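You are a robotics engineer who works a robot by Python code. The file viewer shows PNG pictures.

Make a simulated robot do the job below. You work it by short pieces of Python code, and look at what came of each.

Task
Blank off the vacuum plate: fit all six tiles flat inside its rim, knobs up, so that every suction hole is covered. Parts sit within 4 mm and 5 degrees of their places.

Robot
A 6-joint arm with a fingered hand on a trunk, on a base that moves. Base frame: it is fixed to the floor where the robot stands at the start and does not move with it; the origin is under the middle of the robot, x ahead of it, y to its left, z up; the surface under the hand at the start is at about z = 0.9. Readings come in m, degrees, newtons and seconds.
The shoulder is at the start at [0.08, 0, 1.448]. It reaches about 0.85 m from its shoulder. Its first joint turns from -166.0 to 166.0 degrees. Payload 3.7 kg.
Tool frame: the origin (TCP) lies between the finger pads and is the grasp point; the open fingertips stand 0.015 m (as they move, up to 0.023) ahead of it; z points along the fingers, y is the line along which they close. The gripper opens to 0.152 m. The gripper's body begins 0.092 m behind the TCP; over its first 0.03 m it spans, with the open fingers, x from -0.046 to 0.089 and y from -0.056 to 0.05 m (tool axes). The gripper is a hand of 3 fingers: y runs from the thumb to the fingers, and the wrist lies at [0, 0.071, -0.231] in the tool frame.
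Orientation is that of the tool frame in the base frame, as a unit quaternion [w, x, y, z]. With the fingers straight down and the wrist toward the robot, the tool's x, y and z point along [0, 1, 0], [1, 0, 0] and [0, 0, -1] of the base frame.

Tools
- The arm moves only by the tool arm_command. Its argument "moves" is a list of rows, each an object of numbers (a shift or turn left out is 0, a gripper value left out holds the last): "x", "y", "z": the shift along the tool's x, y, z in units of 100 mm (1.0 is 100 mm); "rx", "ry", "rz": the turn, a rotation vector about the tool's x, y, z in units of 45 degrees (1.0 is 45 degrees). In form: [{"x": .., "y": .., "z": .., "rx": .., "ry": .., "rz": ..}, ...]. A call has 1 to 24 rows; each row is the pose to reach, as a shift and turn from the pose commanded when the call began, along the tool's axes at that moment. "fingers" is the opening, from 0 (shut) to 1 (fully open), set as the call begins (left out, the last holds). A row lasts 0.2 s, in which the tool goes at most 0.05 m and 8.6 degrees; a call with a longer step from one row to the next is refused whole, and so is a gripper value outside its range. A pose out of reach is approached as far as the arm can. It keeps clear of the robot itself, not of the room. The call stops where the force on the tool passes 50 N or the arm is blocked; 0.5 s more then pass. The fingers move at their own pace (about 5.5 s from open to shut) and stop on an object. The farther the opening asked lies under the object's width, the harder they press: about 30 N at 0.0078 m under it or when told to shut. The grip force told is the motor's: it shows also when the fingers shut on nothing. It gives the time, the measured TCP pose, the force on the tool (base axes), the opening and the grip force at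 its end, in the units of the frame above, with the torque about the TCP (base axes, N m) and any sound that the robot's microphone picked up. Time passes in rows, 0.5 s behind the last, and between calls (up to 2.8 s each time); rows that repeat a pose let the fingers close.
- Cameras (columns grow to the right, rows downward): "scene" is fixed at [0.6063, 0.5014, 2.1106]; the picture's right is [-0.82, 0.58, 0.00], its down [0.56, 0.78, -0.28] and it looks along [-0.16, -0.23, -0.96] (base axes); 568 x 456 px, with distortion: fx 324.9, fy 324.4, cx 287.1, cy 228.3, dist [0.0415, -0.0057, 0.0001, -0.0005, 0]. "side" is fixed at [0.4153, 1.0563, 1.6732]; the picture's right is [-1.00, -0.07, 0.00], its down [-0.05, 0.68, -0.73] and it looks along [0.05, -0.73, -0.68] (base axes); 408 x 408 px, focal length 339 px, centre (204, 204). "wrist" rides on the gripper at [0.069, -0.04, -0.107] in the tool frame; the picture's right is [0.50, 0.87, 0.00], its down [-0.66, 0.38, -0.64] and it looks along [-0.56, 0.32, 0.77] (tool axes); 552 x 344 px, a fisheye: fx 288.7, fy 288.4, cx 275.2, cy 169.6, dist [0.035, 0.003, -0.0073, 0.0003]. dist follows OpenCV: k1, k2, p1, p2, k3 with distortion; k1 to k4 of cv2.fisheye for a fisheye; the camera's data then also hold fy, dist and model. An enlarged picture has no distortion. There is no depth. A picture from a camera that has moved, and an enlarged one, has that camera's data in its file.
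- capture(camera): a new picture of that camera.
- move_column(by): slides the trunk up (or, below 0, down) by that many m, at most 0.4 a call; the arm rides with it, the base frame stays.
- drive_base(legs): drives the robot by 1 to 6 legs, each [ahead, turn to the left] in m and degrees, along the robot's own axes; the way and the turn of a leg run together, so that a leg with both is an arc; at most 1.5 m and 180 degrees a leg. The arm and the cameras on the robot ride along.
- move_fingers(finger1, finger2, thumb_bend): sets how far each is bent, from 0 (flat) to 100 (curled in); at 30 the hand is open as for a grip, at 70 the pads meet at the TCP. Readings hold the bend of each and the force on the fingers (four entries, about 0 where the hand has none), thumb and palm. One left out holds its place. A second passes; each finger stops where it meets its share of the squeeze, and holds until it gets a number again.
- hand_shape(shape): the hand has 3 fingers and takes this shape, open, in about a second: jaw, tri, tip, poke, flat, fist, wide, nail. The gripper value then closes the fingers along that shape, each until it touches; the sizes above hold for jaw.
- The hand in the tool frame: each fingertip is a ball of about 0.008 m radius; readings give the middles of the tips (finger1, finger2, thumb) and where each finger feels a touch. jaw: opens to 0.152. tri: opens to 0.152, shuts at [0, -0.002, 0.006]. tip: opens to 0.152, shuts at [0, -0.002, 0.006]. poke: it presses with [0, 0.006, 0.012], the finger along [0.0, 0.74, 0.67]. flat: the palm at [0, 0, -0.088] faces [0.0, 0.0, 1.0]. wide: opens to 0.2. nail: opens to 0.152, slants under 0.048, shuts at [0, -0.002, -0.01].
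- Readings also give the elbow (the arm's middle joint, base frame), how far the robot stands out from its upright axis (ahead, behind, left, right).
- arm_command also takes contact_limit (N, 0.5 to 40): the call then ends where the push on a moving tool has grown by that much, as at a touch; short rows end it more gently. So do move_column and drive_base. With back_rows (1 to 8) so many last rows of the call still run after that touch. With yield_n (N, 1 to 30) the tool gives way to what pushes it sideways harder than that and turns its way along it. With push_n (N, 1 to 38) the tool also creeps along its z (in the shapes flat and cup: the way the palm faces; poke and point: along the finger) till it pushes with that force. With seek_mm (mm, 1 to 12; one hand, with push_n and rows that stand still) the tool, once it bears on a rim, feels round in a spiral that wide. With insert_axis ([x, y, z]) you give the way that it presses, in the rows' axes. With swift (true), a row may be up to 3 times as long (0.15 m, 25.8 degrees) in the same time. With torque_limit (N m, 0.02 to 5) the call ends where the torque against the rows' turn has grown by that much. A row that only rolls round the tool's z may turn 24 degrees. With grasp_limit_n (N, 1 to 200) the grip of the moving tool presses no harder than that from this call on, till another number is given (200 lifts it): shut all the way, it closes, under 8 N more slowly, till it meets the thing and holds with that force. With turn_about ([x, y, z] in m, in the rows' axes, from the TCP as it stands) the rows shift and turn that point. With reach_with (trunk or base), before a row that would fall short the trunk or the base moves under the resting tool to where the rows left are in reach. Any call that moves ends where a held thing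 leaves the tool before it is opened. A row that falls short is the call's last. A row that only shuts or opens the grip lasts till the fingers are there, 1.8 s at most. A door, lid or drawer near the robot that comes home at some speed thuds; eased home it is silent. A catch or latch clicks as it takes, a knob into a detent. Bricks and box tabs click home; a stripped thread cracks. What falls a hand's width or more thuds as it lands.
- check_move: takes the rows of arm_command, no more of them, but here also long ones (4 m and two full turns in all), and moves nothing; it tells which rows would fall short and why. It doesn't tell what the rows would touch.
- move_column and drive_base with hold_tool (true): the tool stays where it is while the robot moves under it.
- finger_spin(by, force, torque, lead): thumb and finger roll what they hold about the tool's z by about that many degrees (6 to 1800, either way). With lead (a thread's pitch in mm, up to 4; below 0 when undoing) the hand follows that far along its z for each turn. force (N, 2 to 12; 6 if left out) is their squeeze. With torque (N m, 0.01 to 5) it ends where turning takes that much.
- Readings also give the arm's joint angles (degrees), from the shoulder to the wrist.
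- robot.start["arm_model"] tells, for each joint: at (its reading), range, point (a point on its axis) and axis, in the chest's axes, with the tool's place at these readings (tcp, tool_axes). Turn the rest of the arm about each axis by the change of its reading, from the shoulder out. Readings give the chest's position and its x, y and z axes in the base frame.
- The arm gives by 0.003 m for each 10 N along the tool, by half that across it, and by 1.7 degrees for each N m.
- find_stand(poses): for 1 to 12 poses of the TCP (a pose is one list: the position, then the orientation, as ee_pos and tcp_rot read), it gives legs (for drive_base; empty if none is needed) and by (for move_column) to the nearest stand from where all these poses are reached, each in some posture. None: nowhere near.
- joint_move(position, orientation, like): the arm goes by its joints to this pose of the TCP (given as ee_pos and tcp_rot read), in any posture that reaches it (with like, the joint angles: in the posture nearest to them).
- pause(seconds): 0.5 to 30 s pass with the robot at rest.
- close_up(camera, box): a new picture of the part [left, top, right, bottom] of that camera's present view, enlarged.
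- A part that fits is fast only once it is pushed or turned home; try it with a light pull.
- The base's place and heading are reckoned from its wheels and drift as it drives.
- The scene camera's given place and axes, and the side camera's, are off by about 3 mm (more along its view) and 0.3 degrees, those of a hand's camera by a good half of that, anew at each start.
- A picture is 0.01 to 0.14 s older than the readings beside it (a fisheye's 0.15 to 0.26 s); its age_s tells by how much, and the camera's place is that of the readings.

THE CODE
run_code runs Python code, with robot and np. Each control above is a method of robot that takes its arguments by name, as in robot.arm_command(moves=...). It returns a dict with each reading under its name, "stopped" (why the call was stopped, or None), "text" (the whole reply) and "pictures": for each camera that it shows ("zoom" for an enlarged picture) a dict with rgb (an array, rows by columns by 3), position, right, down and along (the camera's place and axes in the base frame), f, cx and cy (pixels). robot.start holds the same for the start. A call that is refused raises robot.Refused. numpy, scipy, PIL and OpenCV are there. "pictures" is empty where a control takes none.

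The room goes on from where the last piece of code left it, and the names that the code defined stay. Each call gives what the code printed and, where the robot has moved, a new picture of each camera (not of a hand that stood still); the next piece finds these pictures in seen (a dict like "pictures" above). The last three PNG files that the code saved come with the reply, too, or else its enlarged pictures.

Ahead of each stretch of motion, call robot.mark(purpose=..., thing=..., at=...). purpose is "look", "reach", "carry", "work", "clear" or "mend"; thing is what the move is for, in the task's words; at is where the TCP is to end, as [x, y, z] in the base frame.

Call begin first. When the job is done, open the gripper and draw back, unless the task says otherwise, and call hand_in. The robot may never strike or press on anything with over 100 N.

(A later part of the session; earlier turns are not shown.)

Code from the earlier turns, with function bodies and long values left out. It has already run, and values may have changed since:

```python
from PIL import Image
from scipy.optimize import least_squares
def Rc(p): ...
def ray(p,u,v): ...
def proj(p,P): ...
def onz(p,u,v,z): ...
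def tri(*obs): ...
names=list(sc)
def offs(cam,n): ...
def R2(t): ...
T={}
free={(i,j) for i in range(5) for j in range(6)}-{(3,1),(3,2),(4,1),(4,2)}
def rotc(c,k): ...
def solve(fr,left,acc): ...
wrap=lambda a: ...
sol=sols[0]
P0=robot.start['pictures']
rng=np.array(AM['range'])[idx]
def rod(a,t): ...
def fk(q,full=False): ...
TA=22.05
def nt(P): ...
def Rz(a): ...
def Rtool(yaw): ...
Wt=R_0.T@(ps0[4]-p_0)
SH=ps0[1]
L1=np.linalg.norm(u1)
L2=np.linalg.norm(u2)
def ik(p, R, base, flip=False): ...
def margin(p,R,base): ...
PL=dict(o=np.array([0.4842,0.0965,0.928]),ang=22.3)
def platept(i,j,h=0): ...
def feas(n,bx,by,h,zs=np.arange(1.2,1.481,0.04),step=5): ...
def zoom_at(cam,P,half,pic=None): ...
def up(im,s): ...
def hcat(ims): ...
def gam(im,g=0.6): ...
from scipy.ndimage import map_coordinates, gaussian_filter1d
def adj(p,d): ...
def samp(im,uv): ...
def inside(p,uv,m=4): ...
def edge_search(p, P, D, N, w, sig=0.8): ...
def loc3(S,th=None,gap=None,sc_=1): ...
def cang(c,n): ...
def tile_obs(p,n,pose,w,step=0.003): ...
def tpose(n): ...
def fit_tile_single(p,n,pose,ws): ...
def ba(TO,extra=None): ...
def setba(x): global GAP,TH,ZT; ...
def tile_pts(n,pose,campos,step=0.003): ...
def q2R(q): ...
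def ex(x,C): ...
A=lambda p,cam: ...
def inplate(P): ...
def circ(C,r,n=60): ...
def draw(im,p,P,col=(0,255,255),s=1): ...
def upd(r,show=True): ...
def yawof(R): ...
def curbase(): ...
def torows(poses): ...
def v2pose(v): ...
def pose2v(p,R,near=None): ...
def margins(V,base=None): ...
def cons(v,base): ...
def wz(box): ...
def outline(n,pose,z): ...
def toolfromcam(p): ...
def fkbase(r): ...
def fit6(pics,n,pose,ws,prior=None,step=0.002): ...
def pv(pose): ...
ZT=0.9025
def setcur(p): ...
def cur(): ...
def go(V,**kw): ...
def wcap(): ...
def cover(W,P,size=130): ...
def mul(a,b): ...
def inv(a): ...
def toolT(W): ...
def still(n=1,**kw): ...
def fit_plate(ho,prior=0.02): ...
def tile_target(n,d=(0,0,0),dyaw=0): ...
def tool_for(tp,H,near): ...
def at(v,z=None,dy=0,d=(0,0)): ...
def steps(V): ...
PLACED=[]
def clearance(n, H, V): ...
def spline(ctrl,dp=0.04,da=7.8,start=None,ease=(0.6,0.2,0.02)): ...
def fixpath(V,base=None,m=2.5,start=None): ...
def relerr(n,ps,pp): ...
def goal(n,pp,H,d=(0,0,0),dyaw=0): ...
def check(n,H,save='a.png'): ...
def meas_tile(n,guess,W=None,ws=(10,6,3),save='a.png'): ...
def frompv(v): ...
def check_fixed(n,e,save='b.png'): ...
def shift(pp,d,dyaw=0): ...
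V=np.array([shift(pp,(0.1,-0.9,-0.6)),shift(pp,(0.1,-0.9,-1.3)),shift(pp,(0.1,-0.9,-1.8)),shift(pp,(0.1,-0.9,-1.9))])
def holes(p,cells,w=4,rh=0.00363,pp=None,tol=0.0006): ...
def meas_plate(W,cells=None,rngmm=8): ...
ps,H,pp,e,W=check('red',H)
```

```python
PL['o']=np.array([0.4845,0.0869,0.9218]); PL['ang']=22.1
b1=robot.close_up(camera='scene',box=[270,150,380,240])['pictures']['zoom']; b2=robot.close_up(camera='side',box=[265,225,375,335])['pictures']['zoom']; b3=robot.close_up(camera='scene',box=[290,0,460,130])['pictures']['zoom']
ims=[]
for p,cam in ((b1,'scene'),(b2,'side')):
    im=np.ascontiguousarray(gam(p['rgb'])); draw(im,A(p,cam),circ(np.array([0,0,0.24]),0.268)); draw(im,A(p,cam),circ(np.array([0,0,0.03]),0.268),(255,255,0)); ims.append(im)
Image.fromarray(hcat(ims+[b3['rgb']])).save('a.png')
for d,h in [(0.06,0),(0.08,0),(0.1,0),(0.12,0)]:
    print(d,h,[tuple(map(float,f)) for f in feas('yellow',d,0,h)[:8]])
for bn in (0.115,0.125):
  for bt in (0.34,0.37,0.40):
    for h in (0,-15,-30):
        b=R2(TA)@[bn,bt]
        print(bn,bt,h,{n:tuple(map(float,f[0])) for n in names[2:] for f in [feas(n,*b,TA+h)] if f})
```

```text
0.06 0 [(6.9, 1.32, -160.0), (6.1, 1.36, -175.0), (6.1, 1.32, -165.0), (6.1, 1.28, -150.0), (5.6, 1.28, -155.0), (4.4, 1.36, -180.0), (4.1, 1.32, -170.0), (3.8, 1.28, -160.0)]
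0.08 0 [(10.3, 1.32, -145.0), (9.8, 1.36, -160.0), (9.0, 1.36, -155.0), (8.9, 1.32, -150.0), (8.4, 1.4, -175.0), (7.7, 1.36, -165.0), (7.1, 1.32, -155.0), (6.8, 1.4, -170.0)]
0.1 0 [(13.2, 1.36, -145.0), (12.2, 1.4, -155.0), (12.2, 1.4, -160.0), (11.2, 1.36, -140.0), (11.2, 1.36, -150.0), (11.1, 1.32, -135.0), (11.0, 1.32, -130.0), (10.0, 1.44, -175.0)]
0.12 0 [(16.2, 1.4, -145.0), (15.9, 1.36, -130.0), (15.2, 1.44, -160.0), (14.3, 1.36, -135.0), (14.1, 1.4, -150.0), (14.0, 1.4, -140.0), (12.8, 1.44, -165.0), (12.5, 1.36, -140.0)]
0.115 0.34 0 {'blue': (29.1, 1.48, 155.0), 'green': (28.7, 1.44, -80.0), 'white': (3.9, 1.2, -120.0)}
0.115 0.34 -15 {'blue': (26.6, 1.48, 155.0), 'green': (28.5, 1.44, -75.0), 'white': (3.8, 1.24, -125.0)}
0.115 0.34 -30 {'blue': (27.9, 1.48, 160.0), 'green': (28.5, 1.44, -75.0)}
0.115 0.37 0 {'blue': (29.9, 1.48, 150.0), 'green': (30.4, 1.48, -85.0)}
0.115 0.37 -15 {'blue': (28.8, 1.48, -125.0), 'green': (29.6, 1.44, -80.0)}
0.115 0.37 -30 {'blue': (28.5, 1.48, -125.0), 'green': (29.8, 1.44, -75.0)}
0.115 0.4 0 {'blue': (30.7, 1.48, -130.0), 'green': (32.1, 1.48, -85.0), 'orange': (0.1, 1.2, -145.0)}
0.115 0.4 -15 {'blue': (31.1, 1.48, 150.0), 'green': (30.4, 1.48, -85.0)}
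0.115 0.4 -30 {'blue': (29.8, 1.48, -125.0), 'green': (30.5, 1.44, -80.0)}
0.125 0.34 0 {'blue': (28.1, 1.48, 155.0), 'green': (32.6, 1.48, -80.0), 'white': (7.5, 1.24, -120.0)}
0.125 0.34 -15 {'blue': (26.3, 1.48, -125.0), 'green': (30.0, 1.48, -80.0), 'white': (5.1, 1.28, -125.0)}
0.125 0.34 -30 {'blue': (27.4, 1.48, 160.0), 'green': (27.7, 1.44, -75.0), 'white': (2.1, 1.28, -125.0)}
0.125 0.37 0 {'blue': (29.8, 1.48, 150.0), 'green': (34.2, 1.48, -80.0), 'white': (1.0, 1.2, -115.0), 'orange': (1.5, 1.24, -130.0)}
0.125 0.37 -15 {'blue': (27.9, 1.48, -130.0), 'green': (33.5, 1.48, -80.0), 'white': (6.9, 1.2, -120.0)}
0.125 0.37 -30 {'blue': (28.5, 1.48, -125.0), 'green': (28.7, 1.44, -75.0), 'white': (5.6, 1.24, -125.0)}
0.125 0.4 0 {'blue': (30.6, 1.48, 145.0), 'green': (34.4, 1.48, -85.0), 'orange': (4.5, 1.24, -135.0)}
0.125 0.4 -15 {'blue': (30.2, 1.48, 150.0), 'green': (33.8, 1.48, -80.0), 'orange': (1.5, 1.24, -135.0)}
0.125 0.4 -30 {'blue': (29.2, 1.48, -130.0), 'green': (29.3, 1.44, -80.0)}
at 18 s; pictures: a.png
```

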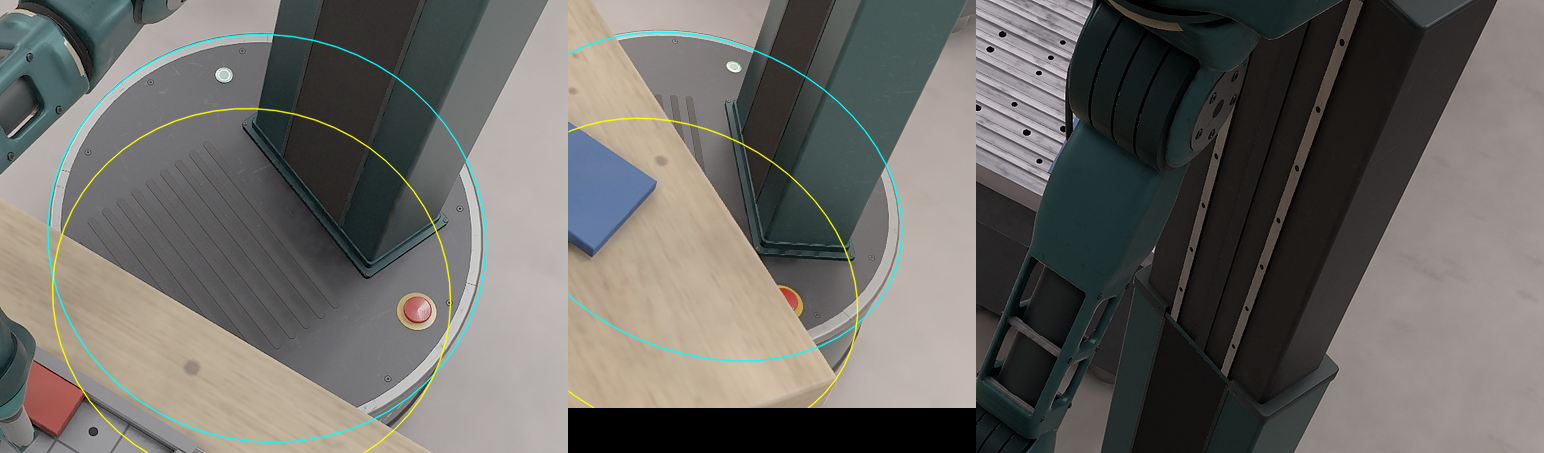

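```python
def lean(yaw,tilt,az):
    # hand whose fingers point tilt degrees toward heading az
    return rod(np.array([np.sin(np.radians(az)),-np.cos(np.radians(az)),0]),np.radians(tilt))@Rtool(yaw)
def feasT(n,bx,by,h,tilt,yaws,zs=(1.2,1.24,1.28,1.32),azs=(-30,0,30,60)):
    out=[]; pk=np.r_[T[n]['xy'],ZT+0.035]; pl=platept(*T[n]['cell'],0.035); Q=Rz(T[n]['turn'])
    for z in zs:
      for yaw in yaws:
        for az in azs:
            R=lean(yaw,tilt,TA+az); b=(bx,by,h,z); m=margin(pk,R,b)
            if m<0: continue
            m=min(m,margin(pk+[0,0,.05],R,b),margin(pl,Q@R,b),margin(pl+[0,0,.045],Q@R,b))
            if m>0: out.append((round(float(m),1),z,round(float(yaw)),az))
    return sorted(out,reverse=True)
for n in names: T[n]['turn']=wrap(PL['ang']+90*T[n]['k']-T[n]['ang'])
wy=[wrap(PL['ang']+90+120*k+d-T['white']['turn']) for k in range(3) for d in (-10,-5,0,5,10)]
for bt in (0.25,0.28,0.31,0.34,0.37):
    for h in (0,-12):
        b=R2(TA)@[0.12,bt]
        print(bt,h,'W',[(t,f[0]) for t in (0,4,6,8) for f in [feasT('white',*b,TA+h,t,wy)] if f],'\n      O',[(t,f[0]) for t in (0,4,6,8) for f in [feasT('orange',*b,TA+h,t,range(-180,180,5))] if f])
```

```text
0.25 0 W [(6, (1.5, 1.24, -87, 0)), (8, (4.0, 1.24, -87, 0))] 
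      O []
0.25 -12 W [(6, (0.0, 1.24, -87, 0)), (8, (2.0, 1.24, -87, 0))] 
      O []
0.28 0 W [(6, (3.7, 1.2, -87, 0)), (8, (7.6, 1.24, -87, 0))] 
      O []
0.28 -12 W [(6, (1.9, 1.2, -87, 0)), (8, (6.0, 1.24, -87, 0))] 
      O []
0.31 0 W [(6, (0.7, 1.2, -87, 0)), (8, (8.4, 1.2, -87, 0))] 
      O [(6, (1.6, 1.28, -120, 0)), (8, (3.8, 1.28, -115, 0))]
0.31 -12 W [(6, (0.8, 1.2, -87, 0)), (8, (7.4, 1.2, -87, 0))] 
      O [(8, (0.2, 1.28, -120, 0))]
0.34 0 W [(8, (3.9, 1.2, -87, 0))] 
      O [(4, (1.6, 1.28, -130, 0)), (6, (4.7, 1.28, -125, 30)), (8, (7.7, 1.28, -115, 0))]
0.34 -12 W [(8, (4.9, 1.2, -87, 0))] 
      O [(6, (2.0, 1.28, -125, 30)), (8, (5.1, 1.28, -115, 0))]
0.37 0 W [] 
      O [(4, (4.7, 1.24, -120, 0)), (6, (8.4, 1.28, -125, 0)), (8, (10.6, 1.28, -120, 0))]
0.37 -12 W [] 
      O [(4, (2.6, 1.24, -120, 0)), (6, (5.9, 1.28, -125, 0)), (8, (8.1, 1.28, -120, 0))]
at 18 s; pictures: none, as the robot has not moved
```

```python
def feas2(n,bx,by,h,tilt,yaws,zs,azs=(0,),dzs=(0,),same=True):
    out=[]; pk=np.r_[T[n]['xy'],ZT+0.035]; pl=platept(*T[n]['cell'],0.035); Q=Rz(T[n]['turn'])
    for z in zs:
      for yaw in yaws:
        for az in azs:
            R=lean(yaw,tilt,az); b=(bx,by,h,z); m0=margin(pk,R,b)
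            if m0<0: continue
            for dz in dzs:
                b2=(bx,by,h,z+dz); ms=[m0,margin(pk+[0,0,.05],R,b2),margin(pl,Q@R,b2),margin(pl+[0,0,.04],Q@R,b2)]
                if min(ms)>0 and z+dz<1.481 and (not same or ik(pk,R,b)[0][5]*ik(pl,Q@R,b2)[0][5]>0): out.append((round(float(min(ms)),1),round(float(z),2),dz,round(float(yaw)),az,[round(float(m)) for m in ms]))
    return sorted(out,reverse=True)
zs=np.arange(1.24,1.481,0.02)
for d in (0,0.06,0.08,0.1,0.12):
    print(d,'Y',feas2('yellow',d,0,0,0,range(-180,180,3),zs)[:2],feas2('yellow',d,0,0,0,range(-180,180,3),zs,dzs=(0.06,))[:1])
    print('   tilt',[(t,feas2('yellow',d,0,0,t,range(-180,180,6),zs[::2],azs=range(-90,120,30))[:1]) for t in (5,10)])
    print('   B',feas2('blue',d,0,0,0,range(140,250,5),(1.36,))[:1],feas2('blue',d,0,0,0,range(140,250,5),(1.42,))[:1])
print('sign',[tri((A(P0['scene'],'scene'),*a),(A(P0['side'],'side'),*b)) for a,b in [((190,257),(126,170)),((159,302),(74,184)),((137,288),(69,119)),((20,216),(57,68))]])
```

```text
0 Y [] []
   tilt [(5, []), (10, [])]
   B [(15.7, 1.36, 0, 210, 0, [31, 27, 20, 16])] [(24.5, 1.42, 0, 205, 0, [42, 37, 30, 25])]
0.06 Y [] [(1.4, 1.34, 0.06, 153, 0, [2, 3, 1, 1])]
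   tilt [(5, []), (10, [])]
   B [(6.3, 1.36, 0, 200, 0, [28, 21, 6, 7])] [(20.9, 1.42, 0, 215, 0, [36, 31, 24, 21])]
0.08 Y [] []
   tilt [(5, [(1.8, 1.44, 0, 150, 30, [6, 5, 2, 2])]), (10, [(1.4, 1.44, 0, 150, 30, [3, 3, 6, 1])])]
   B [(2.8, 1.36, 0, 195, 0, [24, 17, 3, 3])] [(20.3, 1.42, 0, 215, 0, [38, 33, 26, 20])]
0.1 Y [(1.1, 1.46, 0, 153, 0, [4, 1, 3, 3])] [(0.8, 1.4, 0.06, 153, 0, [1, 1, 3, 3])]
   tilt [(5, []), (10, [])]
   B [] [(19.4, 1.42, 0, 220, 0, [34, 30, 23, 19])]
0.12 Y [(1.9, 1.48, 0, 150, 0, [8, 4, 2, 2]), (0.1, 1.48, 0, 153, 0, [2, 0, 5, 3])] [(1.9, 1.42, 0.06, 150, 0, [4, 4, 2, 2])]
   tilt [(5, [(1.2, 1.48, 0, 150, 30, [4, 3, 6, 1])]), (10, [])]
   B [] [(18.8, 1.42, 0, 220, 0, [36, 32, 25, 19])]
sign [(array([0.7638, 0.0947, 0.9262]), [np.float64(0.00038208933269524067), np.float64(0.0003820893326956021)]), (array([0.9374, 0.1657, 0.9089]), [np.float64(0.001497790053936742), np.float64(0.0014977900539365134)]), (array([0.8927, 0.1627, 1.1629]), [np.float64(0.0075174092535978), np.float64(0.007517409253597968)]), (array([ 1.0787, -0.2305,  1.1591]), [np.float64(0.0006513029751743643), np.float64(0.0006513029751741959)])]
at 18 s; pictures: none, as the robot has not moved
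```

```python
EZ=1.0
def margin(p,R,base):
    s=ik(p,R,base)
    if s is None: return -99
    q,d,e=s
    return min(np.min(q-rng[:,0]),np.min(rng[:,1]-q),(L1+L2-d)*1000,(e[2]-EZ)*1000)
def cons(v,base):
    p,R=v2pose(v); B=Rz(base[2]); w=B.T@(p+R@Wt-[base[0],base[1],base[3]])-SH; d=np.linalg.norm(w); dm=L1+L2-0.0005
    if d>dm: p=p-B@(w*(1-dm/d))
    q,_,e=ik(p,R,base)
    return np.r_[q-rng[:,0],rng[:,1]-q,(L1+L2-d)*1000-2,(e[2]-EZ)*1000]
def two(n,b1,b2,yaw,tilt=0,az=0):
    pk=np.r_[T[n]['xy'],ZT+0.035]; pl=platept(*T[n]['cell'],0.035); Q=Rz(T[n]['turn']); R=lean(yaw,tilt,az)
    return [round(float(m)) for m in (margin(pk,R,b1),margin(pk+[0,0,.06],R,b1),margin(pl,Q@R,b2),margin(pl+[0,0,.05],Q@R,b2))]
for z in (1.28,1.31,1.34):
    print('z',z)
    print(' blue',[(y,two('blue',(0,0,0,z),(0,0,0,z),y)) for y in (-45,-60,-75)])
    for bt,h in [(0.30,0),(0.33,0)]:
        B=(*(R2(TA)@[0.12,bt]),TA+h,z); print(' B',bt,h)
        print('  yellow',[(y,two('yellow',(0.12,0,0,z),B,y)) for y in (-105,-110,-115,-120)])
        print('  green',[(y,two('green',B,B,y)) for y in (-30,-40,-50,210,200)])
        print('  white',[(y,t,two('white',B,B,y,t,TA)) for y in (-82,-87) for t in (10,12)])
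        print('  orange',[(t,feas2('orange',*B[:3],t,range(150,260,3),(z,),azs=(-10,5,22,40,55),dzs=(0,))[:1],feas2('orange',*B[:3],t,range(150,260,3),(z,),azs=(-10,5,22,40,55),dzs=(0.06,))[:1]) for t in (6,9)])
```

```text
z 1.28
 blue [(-45, [14, 8, -4, -9]), (-60, [20, 12, 2, -4]), (-75, [24, 17, 6, -1])]
 B 0.3 0
  yellow [(-105, [6, 4, 14, 6]), (-110, [12, 5, 10, 7]), (-115, [13, 6, 6, 4]), (-120, [15, 8, 2, 1])]
  green [(-30, [-10, -16, -7, -12]), (-40, [-6, -12, -3, -8]), (-50, [-2, -7, 1, -5]), (210, [-1, -2, 8, 1]), (200, [7, 5, 5, -1])]
  white [(-82, 10, [1, 10, 21, 16]), (-82, 12, [8, 17, 22, 16]), (-87, 10, [6, 15, 20, 15]), (-87, 12, [13, 23, 20, 15])]
  orange [(6, [], []), (9, [], [])]
 B 0.33 0
  yellow [(-105, [6, 4, 15, 8]), (-110, [12, 5, 13, 8]), (-115, [13, 6, 9, 7]), (-120, [15, 8, 5, 3])]
  green [(-30, [-13, -18, -6, -11]), (-40, [-8, -14, -2, -7]), (-50, [-4, -10, 2, -4]), (210, [-4, -5, 11, 4]), (200, [4, 3, 9, 2])]
  white [(-82, 10, [-99, 5, 27, 21]), (-82, 12, [4, 13, 22, 22]), (-87, 10, [2, 11, 23, 20]), (-87, 12, [9, 19, 17, 21])]
  orange [(6, [], []), (9, [], [])]
z 1.31
 blue [(-45, [18, 11, 0, -6]), (-60, [24, 16, 6, -1]), (-75, [29, 20, 11, 3])]
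 B 0.3 0
  yellow [(-105, [-99, 7, 16, 10]), (-110, [5, 8, 11, 9]), (-115, [11, 10, 7, 5]), (-120, [17, 11, 3, 2])]
  green [(-30, [-6, -13, -4, -9]), (-40, [-2, -9, 0, -5]), (-50, [2, -5, 4, -2]), (210, [-1, -2, 13, 5]), (200, [8, 6, 10, 3])]
  white [(-82, 10, [-99, 6, 25, 19]), (-82, 12, [1, 13, 25, 19]), (-87, 10, [-99, 12, 24, 18]), (-87, 12, [7, 19, 24, 18])]
  orange [(6, [], []), (9, [], [])]
 B 0.33 0
  yellow [(-105, [-99, 7, 19, 12]), (-110, [5, 8, 14, 12]), (-115, [11, 10, 10, 8]), (-120, [17, 11, 6, 4])]
  green [(-30, [-9, -16, -3, -8]), (-40, [-5, -11, 1, -4]), (-50, [-1, -7, 5, 0]), (210, [-4, -5, 16, 8]), (200, [5, 3, 13, 6])]
  white [(-82, 10, [-99, 2, 22, 24]), (-82, 12, [-99, 9, 16, 25]), (-87, 10, [-99, 8, 17, 23]), (-87, 12, [3, 15, 11, 20])]
  orange [(6, [], []), (9, [], [])]
z 1.34
 blue [(-45, [22, 14, 3, -3]), (-60, [28, 20, 10, 3]), (-75, [33, 24, 16, 8])]
 B 0.3 0
  yellow [(-105, [-99, 6, 17, 14]), (-110, [-99, 12, 13, 10]), (-115, [3, 13, 8, 6]), (-120, [9, 15, 4, 2])]
  green [(-30, [-2, -10, -1, -6]), (-40, [2, -6, 4, -2]), (-50, [6, -2, 8, 2]), (210, [0, -1, 18, 10]), (200, [10, 7, 14, 7])]
  white [(-82, 10, [-99, 1, 29, 22]), (-82, 12, [-99, 8, 26, 23]), (-87, 10, [-99, 6, 27, 21]), (-87, 12, [-99, 13, 21, 21])]
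  orange [(6, [], []), (9, [], [])]
 B 0.33 0
  yellow [(-105, [-99, 6, 21, 16]), (-110, [-99, 12, 16, 13]), (-115, [3, 13, 12, 9]), (-120, [9, 15, 7, 5])]
  green [(-30, [-5, -13, 0, -5]), (-40, [-1, -8, 5, -1]), (-50, [3, -4, 9, 3]), (210, [-4, -4, 21, 13]), (200, [6, 4, 17, 10])]
  white [(-82, 10, [-99, -99, 15, 26]), (-82, 12, [-99, 4, 9, 21]), (-87, 10, [-99, 2, 9, 21]), (-87, 12, [-99, 9, 4, 15])]
  orange [(6, [], []), (9, [], [(2.7, 1.34, 0.06, 204, 22, [3, 4, 9, 3])])]
at 18 s; pictures: none, as the robot has not moved
```

```python
robot.mark(purpose='clear',thing='red tile',at=[float(a) for a in cur()[0]])
still(1,fingers=0.24)
ps,H,pp,e,W=check('red',H)
```

```text
t 18.8 stop None pos [0.491, 0.1782, 0.9561] yaw -77.48 tilt [0.18 0.48] F [-0.1, 0.8, -0.2] open 0.0364 grip 0.1 ff [0.0, 0.0, 0.0, 0.0, 0.0, 0.0] q [-14.2, 24.5, 0.0, 73.8, 40.6, -94.9, 96.5] chest [0.0008, -0.0003, 1.4799]
red pose [   0.4908    0.1766    0.9222 -157.9678   -0.1701   -0.1917] inl 115 / 115 med 0.05 sd [0.01 0.01 0.02 0.01 0.02 0.01] 
  tool [  0.4899   0.1784   0.9551 -77.5325   0.4349  -0.2573] | knob mid in tool mm [0.4798 1.8683 3.9388] tilt in tool [ 0.1946 -0.5765]
plate [ 0.4846  0.0872  0.9214 22.0602 -0.1893 -0.186 ] [(0, 0), (0, 1), (0, 5), (1, 3), (1, 4), (1, 5), (2, 0), (2, 1), (2, 3), (3, 0)] res 0.86 coarse [2.14 1.   1.   0.  ]
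red vs place: mm [-0.6191  0.4815  1.0088] yaw -0.03 tilt [ 0.0157 -0.0126]
at 19 s; pictures: scene, wrist, side, a.png
```

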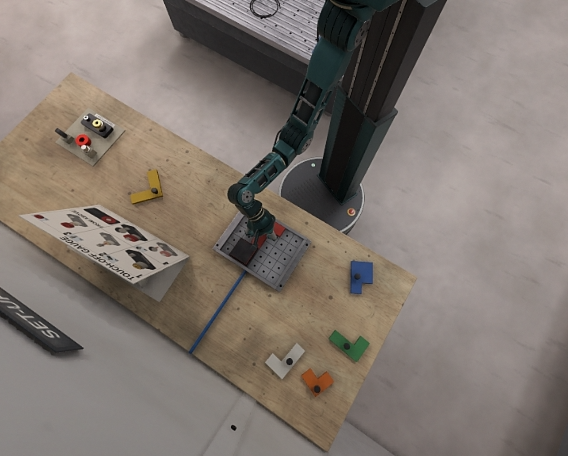

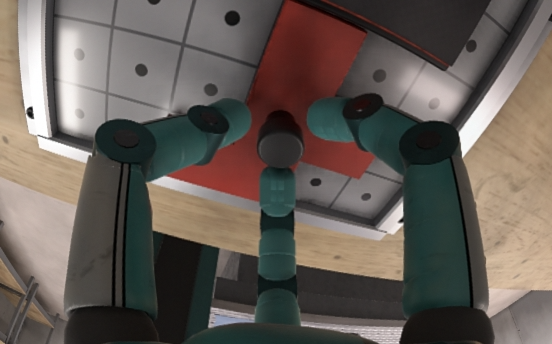

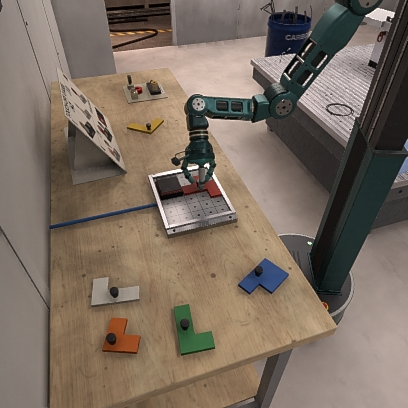

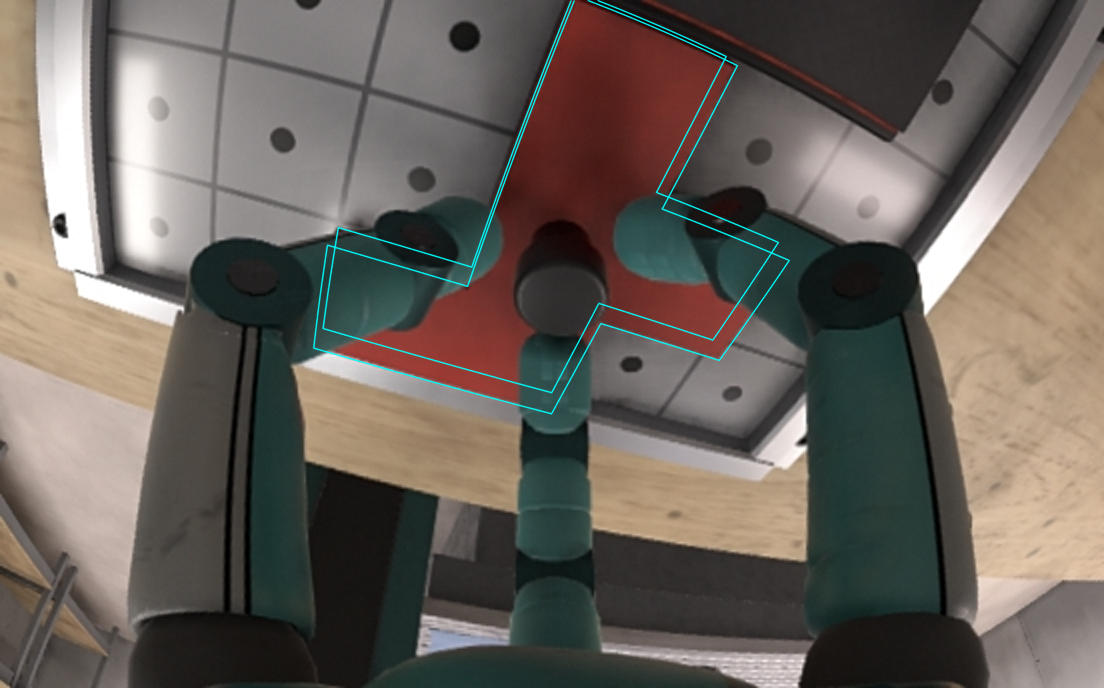

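```python
PLACED.append('red')
def recheck():
    for n in names:
        if n in PLACED: continue
        p=A(zoom_at('scene',np.r_[T[n]['xy'],ZT],35),'scene')
        try:
            ps,ob,s=fit_tile_single(p,n,tpose(n),(5,2)); print(n,np.round((ps[1]-tpose(n)[1])*1000,1),len(ob[0]),round(s,2))
        except Exception as ex_: print(n,'not seen')
recheck()
n='blue'; c=pose2v(*cur()); g=np.r_[T[n]['xy'],0.962,-72,0,0]
print(two(n,curbase(),curbase(),-72))
V=spline([at(c,0.985),at(c,1.0),at(g,0.995),g],dp=0.042); print(V,margins(V),steps(V))
assert min(margins(V))>1
robot.mark(purpose='reach',thing='blue tile',at=[float(g[0]),float(g[1]),0.937])
go(V)
ps,H,W,im=meas_tile(n,tpose(n))
```

```text
yellow [ 0.1 -0.8  0. ] 114 0.33
blue [-0.2  0.2  0. ] 100 0.28
green [0.4 0.5 0. ] 91 0.24
white [-0.1  0.1  0. ] 112 0.44
orange [0.2 0.2 0. ] 94 0.6
[12, 42, 38, 29]
[[  0.4899   0.1784   0.9678 -77.5325   0.4349  -0.2573]
 [  0.4897   0.1787   0.9931 -77.5279   0.4345  -0.257 ]
 [  0.4706   0.2132   0.9973 -76.9475   0.3889  -0.2301]
 [  0.451    0.2487   0.998  -76.3521   0.3421  -0.2024]
 [  0.4314   0.2842   0.9981 -75.7564   0.2953  -0.1747]
 [  0.4118   0.3197   0.9978 -75.1608   0.2485  -0.147 ]
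 [  0.3922   0.3551   0.9973 -74.5652   0.2016  -0.1193]
 [  0.3726   0.3906   0.996  -73.9704   0.1549  -0.0916]
 [  0.3531   0.4259   0.9934 -73.3779   0.1083  -0.0641]
 [  0.3338   0.4607   0.9886 -72.7933   0.0624  -0.0369]
 [  0.3158   0.4933   0.979  -72.2454   0.0193  -0.0114]
 [  0.3084   0.5067   0.9675 -72.0207   0.0016  -0.001 ]
 [  0.3077   0.5079   0.9625 -72.0002   0.      -0.    ]
 [  0.3077   0.5079   0.962  -72.       0.       0.    ]] [18, 14, 16, 18, 21, 24, 28, 31, 36, 41, 41, 28, 25, 25] (np.float64(0.040538317966475515), np.float64(0.5981522721430415))
t 21.8 stop None pos [0.3082, 0.507, 0.9587] yaw -72.05 tilt [ 0.04 -0.23] F [-0.2, -0.4, 0.5] open 0.0364 grip 0.0 ff [0.0, 0.1, 0.0, 0.1, 0.0, 0.0] q [-60.5, 40.3, 0.0, 46.6, 32.4, -61.7, 123.4] chest [0.001, -0.0005, 1.4799]
target [  0.3077   0.5079   0.962  -72.       0.       0.    ]
blue pose [  0.3075   0.5094   0.9023 -39.5687  -0.0024  -0.0575] inl 146 / 160 med 0.09 sd [0.   0.   0.01 0.01 0.02 0.  ] 
  tool [  0.3082   0.5075   0.9604 -72.0169  -0.3487   0.0903] | knob mid in tool mm [-0.0133 -2.131  29.1462] tilt in tool [-0.2475  0.2837]
at 22 s; pictures: scene, wrist, side, a.png
```

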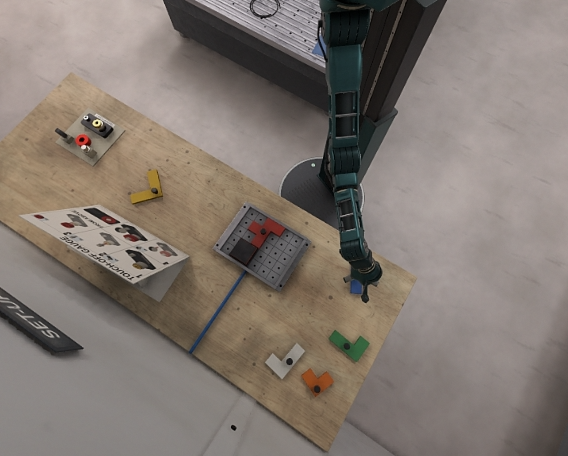

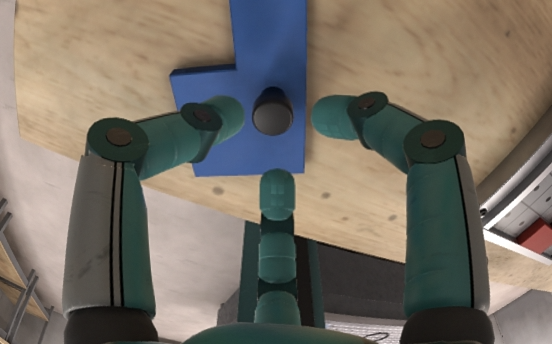

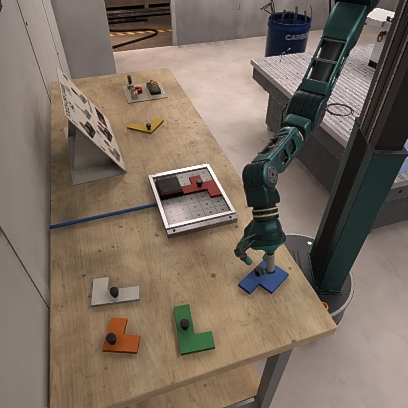

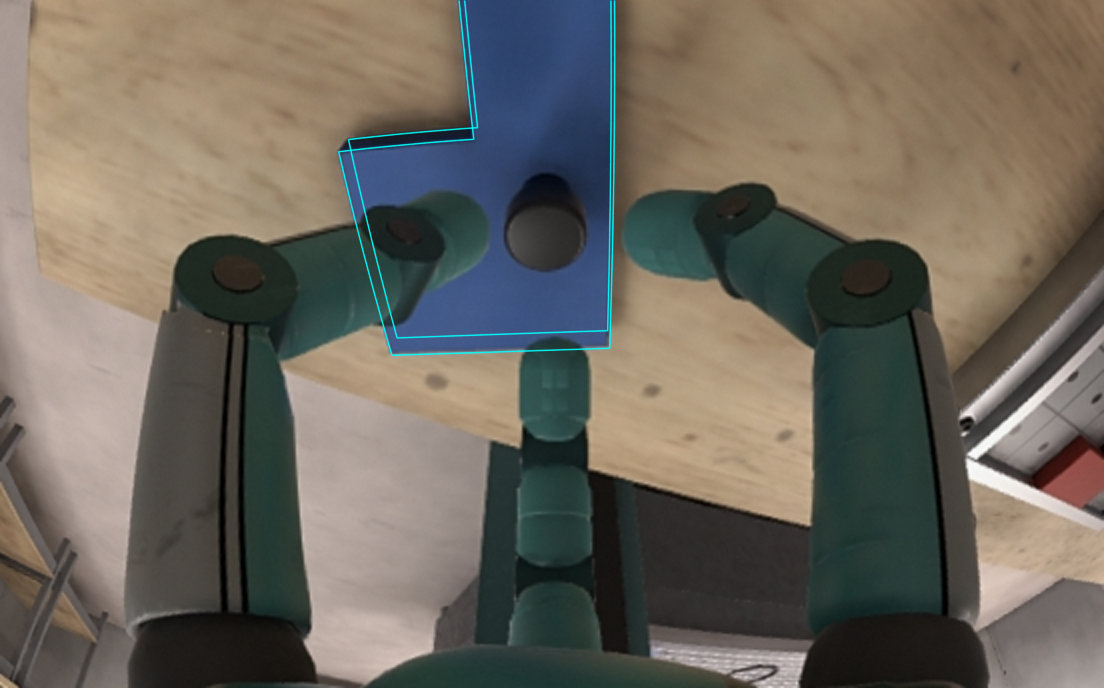

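```python
def descend_grip(n,ps,W,R=None,k=(0.3,0.5,5.5),force=20):
    setcur(W); c=pose2v(*cur()); R=Rtool(c[3]) if R is None else R
    g=pose2v(ps[1]+[0,0,0.029]-R@np.array(k)/1e3,R,c[3])
    V=spline([at(g,g[2]+0.018),at(g,g[2]+0.012),g],dp=0.018,ease=(0.6,0.15)); print(margins(V))
    r=go(V); assert not r['stopped']
    r=still(1,fingers=0.0,grasp_limit_n=force); print(r.get('touch'))
    ps,H,W,im=meas_tile(n,ps); setcur(W); return ps,H,W
ps,H,W=descend_grip(n,ps,W)
c=pose2v(*cur()); g=tool_for(tile_target(n,(0,0,20)),H,-100)
V=spline([at(c,0.975),at(c,0.995),at(g,1.003),g],dp=0.04); print(V,margins(V),steps(V),clearance(n,H,V))
```

```text
[21, 15, 12, 11]
t 22.9 stop None pos [0.3087, 0.5111, 0.9381] yaw -72.05 tilt [ 0.02 -0.11] F [0.3, 0.4, -0.2] open 0.0364 grip 0.1 ff [0.1, 0.0, 0.1, 0.1, 0.0, 0.1] q [-60.6, 43.1, 0.0, 35.9, 35.1, -55.0, 118.4] chest [0.0009, -0.0003, 1.4799]
target [  0.307    0.5097   0.9368 -72.0169   0.       0.    ]
t 24.4 stop None pos [0.3073, 0.5102, 0.9362] yaw -72.05 tilt [ 0.02 -0.11] F [-0.6, 0.7, -0.5] open 0.0169 grip 13.7 ff [11.9, 11.9, 0.0, 0.0, 12.6, 0.1] q [-60.6, 43.0, 0.0, 36.0, 35.1, -55.0, 118.4] chest [0.0002, 0.0006, 1.4788]
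[[0.0092, 0.0052, 0.0063], [-0.0094, 0.0066, 0.0063], [-0.0011, -0.0088, 0.0062]]
blue pose [  0.3071   0.5085   0.9022 -39.0631   0.0458  -0.077 ] inl 150 / 167 med 0.10 sd [0.   0.   0.01 0.01 0.01 0.  ] 
  tool [  0.3076   0.5105   0.9374 -72.106   -0.1052   0.1039] | knob mid in tool mm [-1.2265  1.7907  6.2422] tilt in tool [-0.2185  0.0881]
[[   0.3076    0.5105    0.9494  -72.106    -0.1052    0.1039]
 [   0.3076    0.5105    0.9734  -72.106    -0.1052    0.1039]
 [   0.3161    0.4964    0.9909  -73.6782   -0.1019    0.1108]
 [   0.3356    0.4639    0.9948  -77.2999   -0.0943    0.1268]
 [   0.3553    0.4311    0.997   -80.9579   -0.0867    0.143 ]
 [   0.3751    0.3982    0.9984  -84.6242   -0.079     0.1591]
 [   0.3948    0.3653    0.9994  -88.2941   -0.0714    0.1754]
 [   0.4146    0.3323    0.9994  -91.9666   -0.0637    0.1916]
 [   0.4343    0.2994    0.9975  -95.6272   -0.0561    0.2077]
 [   0.4534    0.2676    0.9916  -99.1716   -0.0487    0.2234]
 [   0.4621    0.2532    0.9822 -100.7825   -0.0454    0.2305]
 [   0.4629    0.2517    0.9775 -100.9415   -0.045     0.2312]
 [   0.4629    0.2517    0.977  -100.9428   -0.045     0.2312]] [17, 29, 43, 41, 39, 36, 34, 33, 32, 32, 34, 34, 34] (np.float64(0.03843939253761765), np.float64(3.672496866679629)) [156.6 156.6 141.5 107.1  72.4  37.8  30.2  30.8  29.   23.   13.6   9.    8.5]
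at 24 s; pictures: scene, wrist, side, a.png
```

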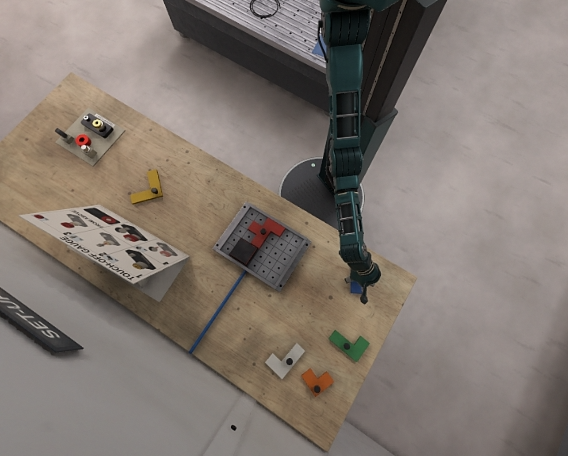

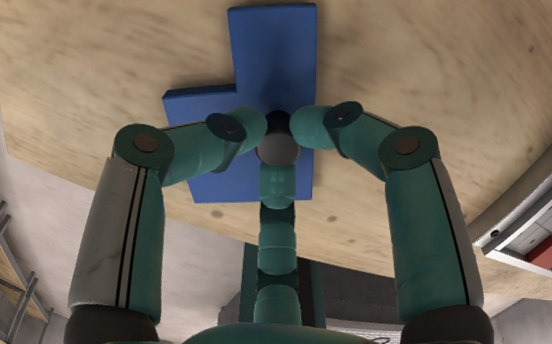

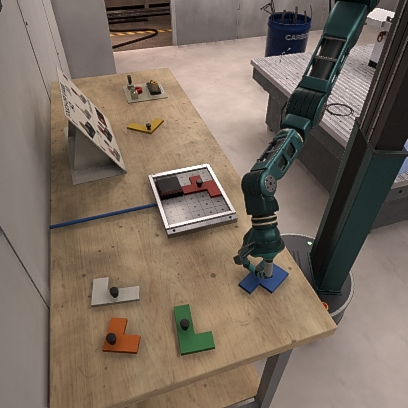

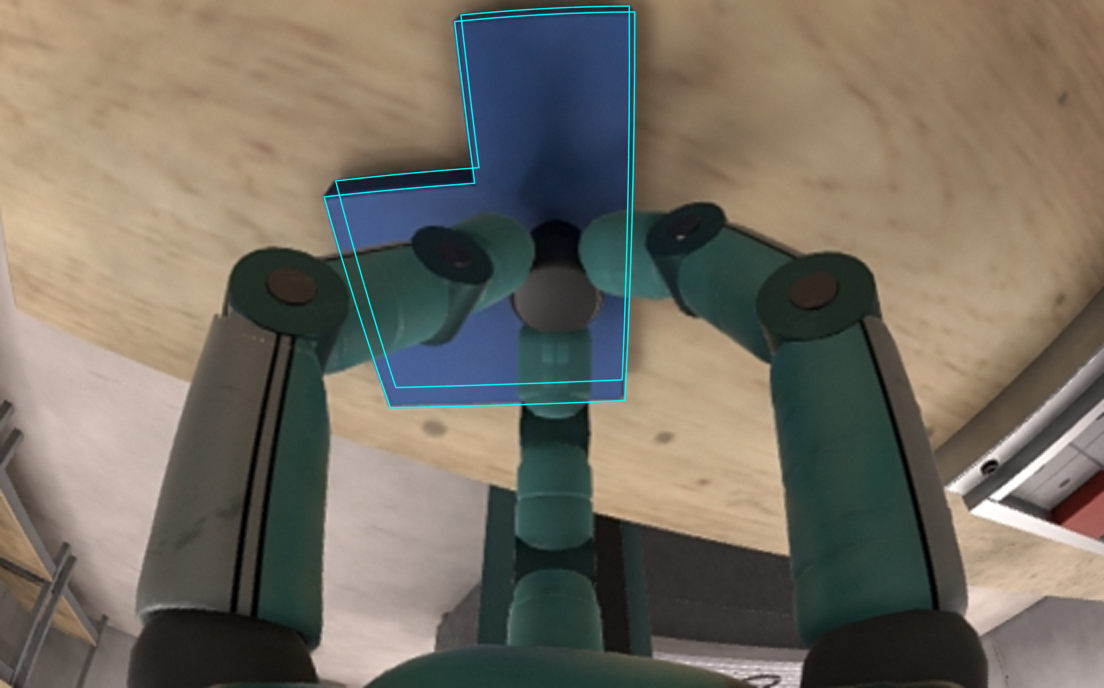

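```python
g=tool_for(tile_target(n,(0,0,19)),H,-100)
V=spline([at(c,0.965),at(c,0.99),at(g,0.998),g],dp=0.04); print(clearance(n,H,V))
robot.mark(purpose='carry',thing='blue tile',at=[float(g[0]),float(g[1]),float(g[2]-0.018)])
go(V)
ps,H,pp,e,W=check(n,H)
```

```text
[156.6 156.6 135.1 101.8  68.4  35.   25.2  25.9  24.6  20.1  12.4   8.    7.5]
t 27.5 stop None pos [0.4635, 0.2498, 0.9768] yaw -100.55 tilt [-0.1   0.12] F [0.0, 0.2, -1.7] open 0.0169 grip 19.9 ff [16.7, 17.7, 0.0, 0.0, 17.4, 0.1] q [-26.0, 20.3, 0.0, 85.3, 31.6, -80.6, 128.4] chest [0.0013, 0.0007, 1.4777]
target [   0.4629    0.2517    0.976  -100.9428   -0.045     0.2312]
blue pose [  0.4622   0.2491   0.9412 -66.729   -1.3905  -1.1847] inl 142 / 166 med 0.12 sd [0.   0.   0.01 0.01 0.01 0.  ] 
  tool [   0.4632    0.2513    0.9759 -100.6016   -0.0601    0.2284] | knob mid in tool mm [-1.3069  1.8185  5.7892] tilt in tool [-1.6336 -1.0478]
plate [ 0.4841  0.0878  0.9221 22.1382 -0.2632 -0.0524] [(0, 0), (1, 0), (1, 3), (2, 0), (2, 1), (2, 3), (2, 5)] res 0.23 coarse [1.82 0.   1.   0.  ]
blue vs place: mm [ 0.4468 -2.4258 19.7784] yaw 1.13 tilt [-1.471  -0.6239]
at 27 s; pictures: scene, wrist, side, a.png
```

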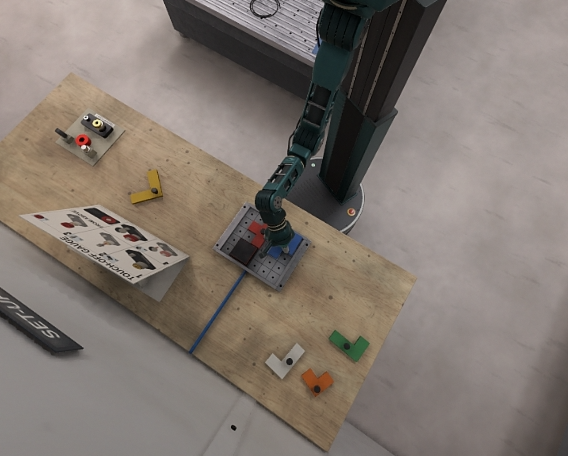

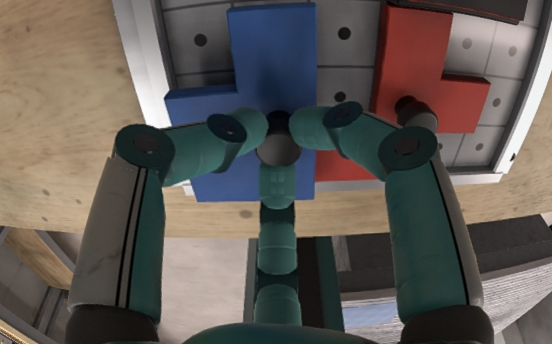

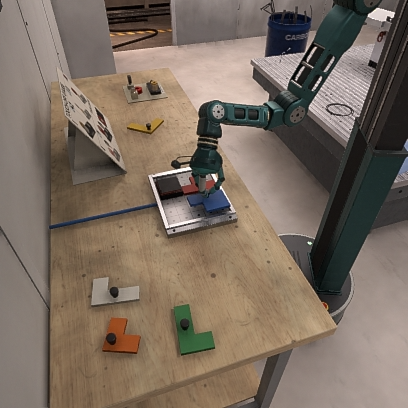

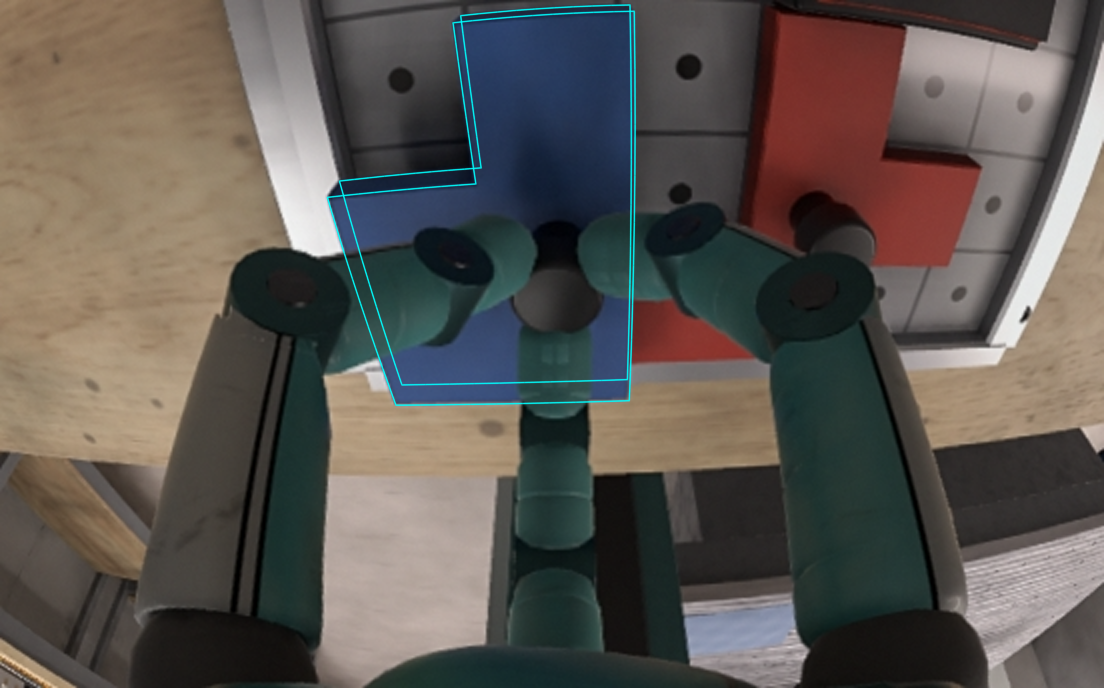

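```python
V=spline([goal(n,pp,H,(0,0.2,17)),goal(n,pp,H,(0,0.2,14))],dp=0.005,da=1.5,ease=(0.6,0.15,0.01))
r=go(V,contact_limit=5)
ps,H,pp,e,W=check(n,H)
```

```text
t 29.0 stop None pos [0.4625, 0.2517, 0.971] yaw -102.06 tilt [-1.36  1.3 ] F [-0.1, 0.4, -1.4] open 0.0168 grip 20.0 ff [17.0, 18.2, 0.0, 0.1, 17.7, 0.1] q [-25.4, 20.2, 0.0, 83.9, 32.9, -79.2, 129.0] chest [0.0012, 0.001, 1.4777]
target [   0.4625    0.2528    0.9702 -101.7335    1.0952    1.3342]
blue pose [  0.46     0.2497   0.9344 -68.064   -0.1335   0.2574] inl 159 / 164 med 0.06 sd [0.   0.   0.01 0.01 0.01 0.  ] 
  tool [   0.4618    0.2511    0.9693 -101.9263    1.268     1.3393] | knob mid in tool mm [-1.253   1.788   5.8585] tilt in tool [-1.348  -1.1475]
plate [ 0.4837  0.0867  0.9209 22.1924 -0.2762 -0.1115] [(0, 0), (0, 1), (1, 0), (2, 0), (2, 1), (2, 3), (2, 5)] res 0.54 coarse [1.75 0.   1.   0.  ]
blue vs place: mm [-0.4246 -0.1696 14.3767] yaw -0.26 tilt [0.2714 0.2877]
at 29 s; pictures: scene, wrist, side, a.png
```

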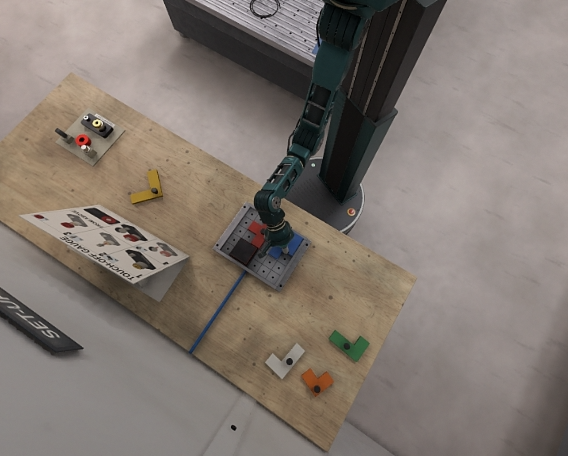

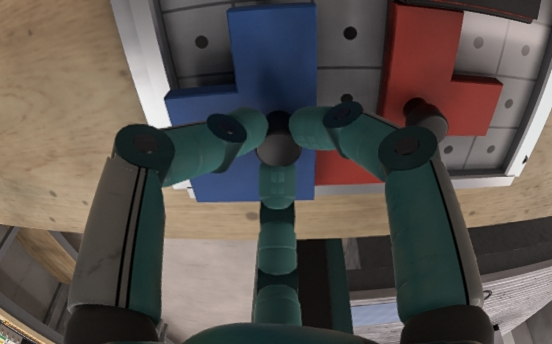

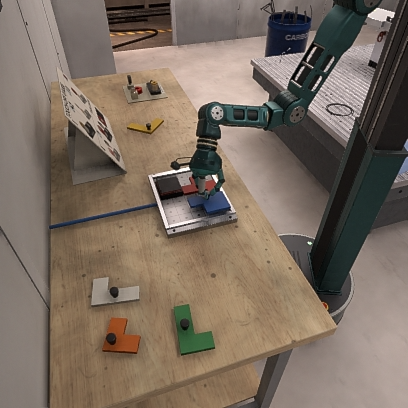

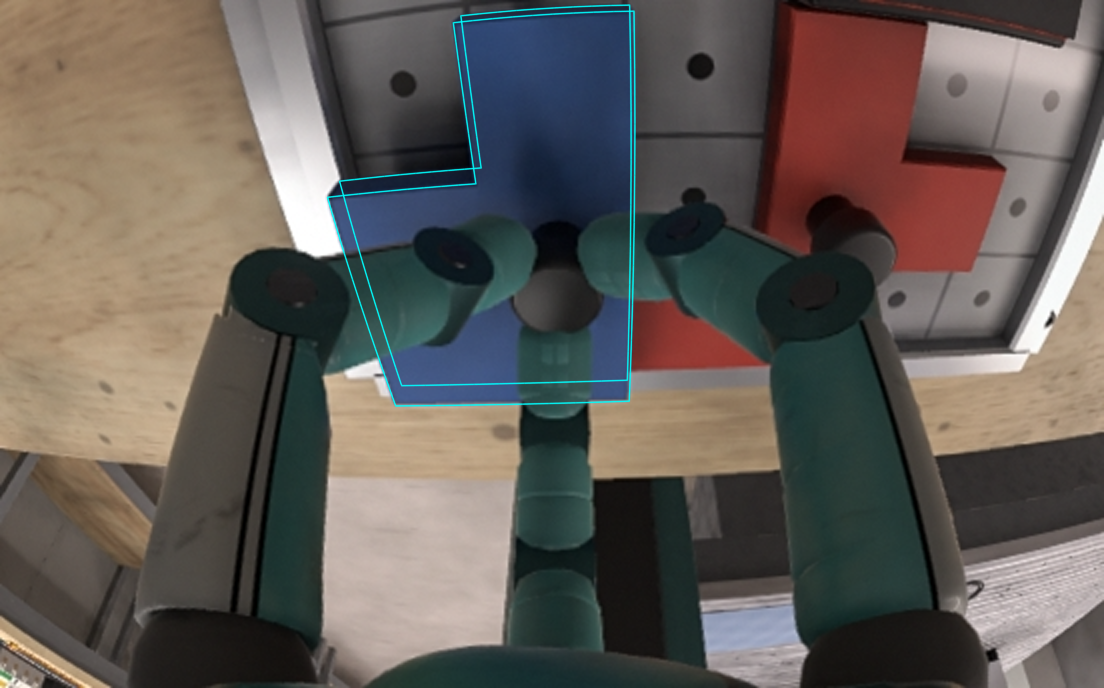

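```python
def insert(n,pp,e,aim=(0,0),gain=0.7,zend=0.2,lim=8):
    dx,dy=gain*(np.array(aim)-e[:2]); da=-gain*e[3]; dz=zend-e[2]
    V=spline([shift(pp,(dx,dy,-0.7),da),shift(pp,(dx,dy,-2),da),shift(pp,(dx,dy,dz),da)],dp=0.005,ease=(0.6,0.2,0.02))
    return go(V,contact_limit=lim)
insert(n,pp,e,aim=(0,0.3))
ps,H,pp,e,W=check(n,H)
```

```text
t 31.1 stop None pos [0.4632, 0.2512, 0.9569] yaw -102.06 tilt [-1.11  1.5 ] F [2.0, -3.8, 2.8] open 0.0174 grip 19.8 ff [18.3, 19.1, 0.1, 0.1, 20.0, 0.0] q [-25.4, 19.9, 0.0, 81.5, 33.3, -76.8, 127.4] chest [0.0009, -0.0008, 1.4781]
target [   0.462     0.2516    0.9551 -101.7473    1.268     1.3393]
blue pose [  0.4599   0.2521   0.9236 -67.967    3.6627   1.5263] inl 114 / 159 med 0.17 sd [0.01 0.   0.01 0.02 0.01 0.  ] 
  tool [   0.4622    0.252     0.9579 -102.0023    1.5596    1.1431] | knob mid in tool mm [-1.0016  2.093   5.3414] tilt in tool [0.8143 1.9793]
plate [ 0.4838  0.0879  0.9216 22.1336 -0.1967 -0.1036] [(0, 0), (0, 1), (1, 0), (2, 0), (2, 1), (2, 3), (2, 5)] res 0.35 coarse [1.94 0.   2.   0.  ]
blue vs place: mm [-0.3183  1.1122  2.6591] yaw -0.1 tilt [4.1885 0.0557]
at 31 s; pictures: scene, wrist, side, a.png
```

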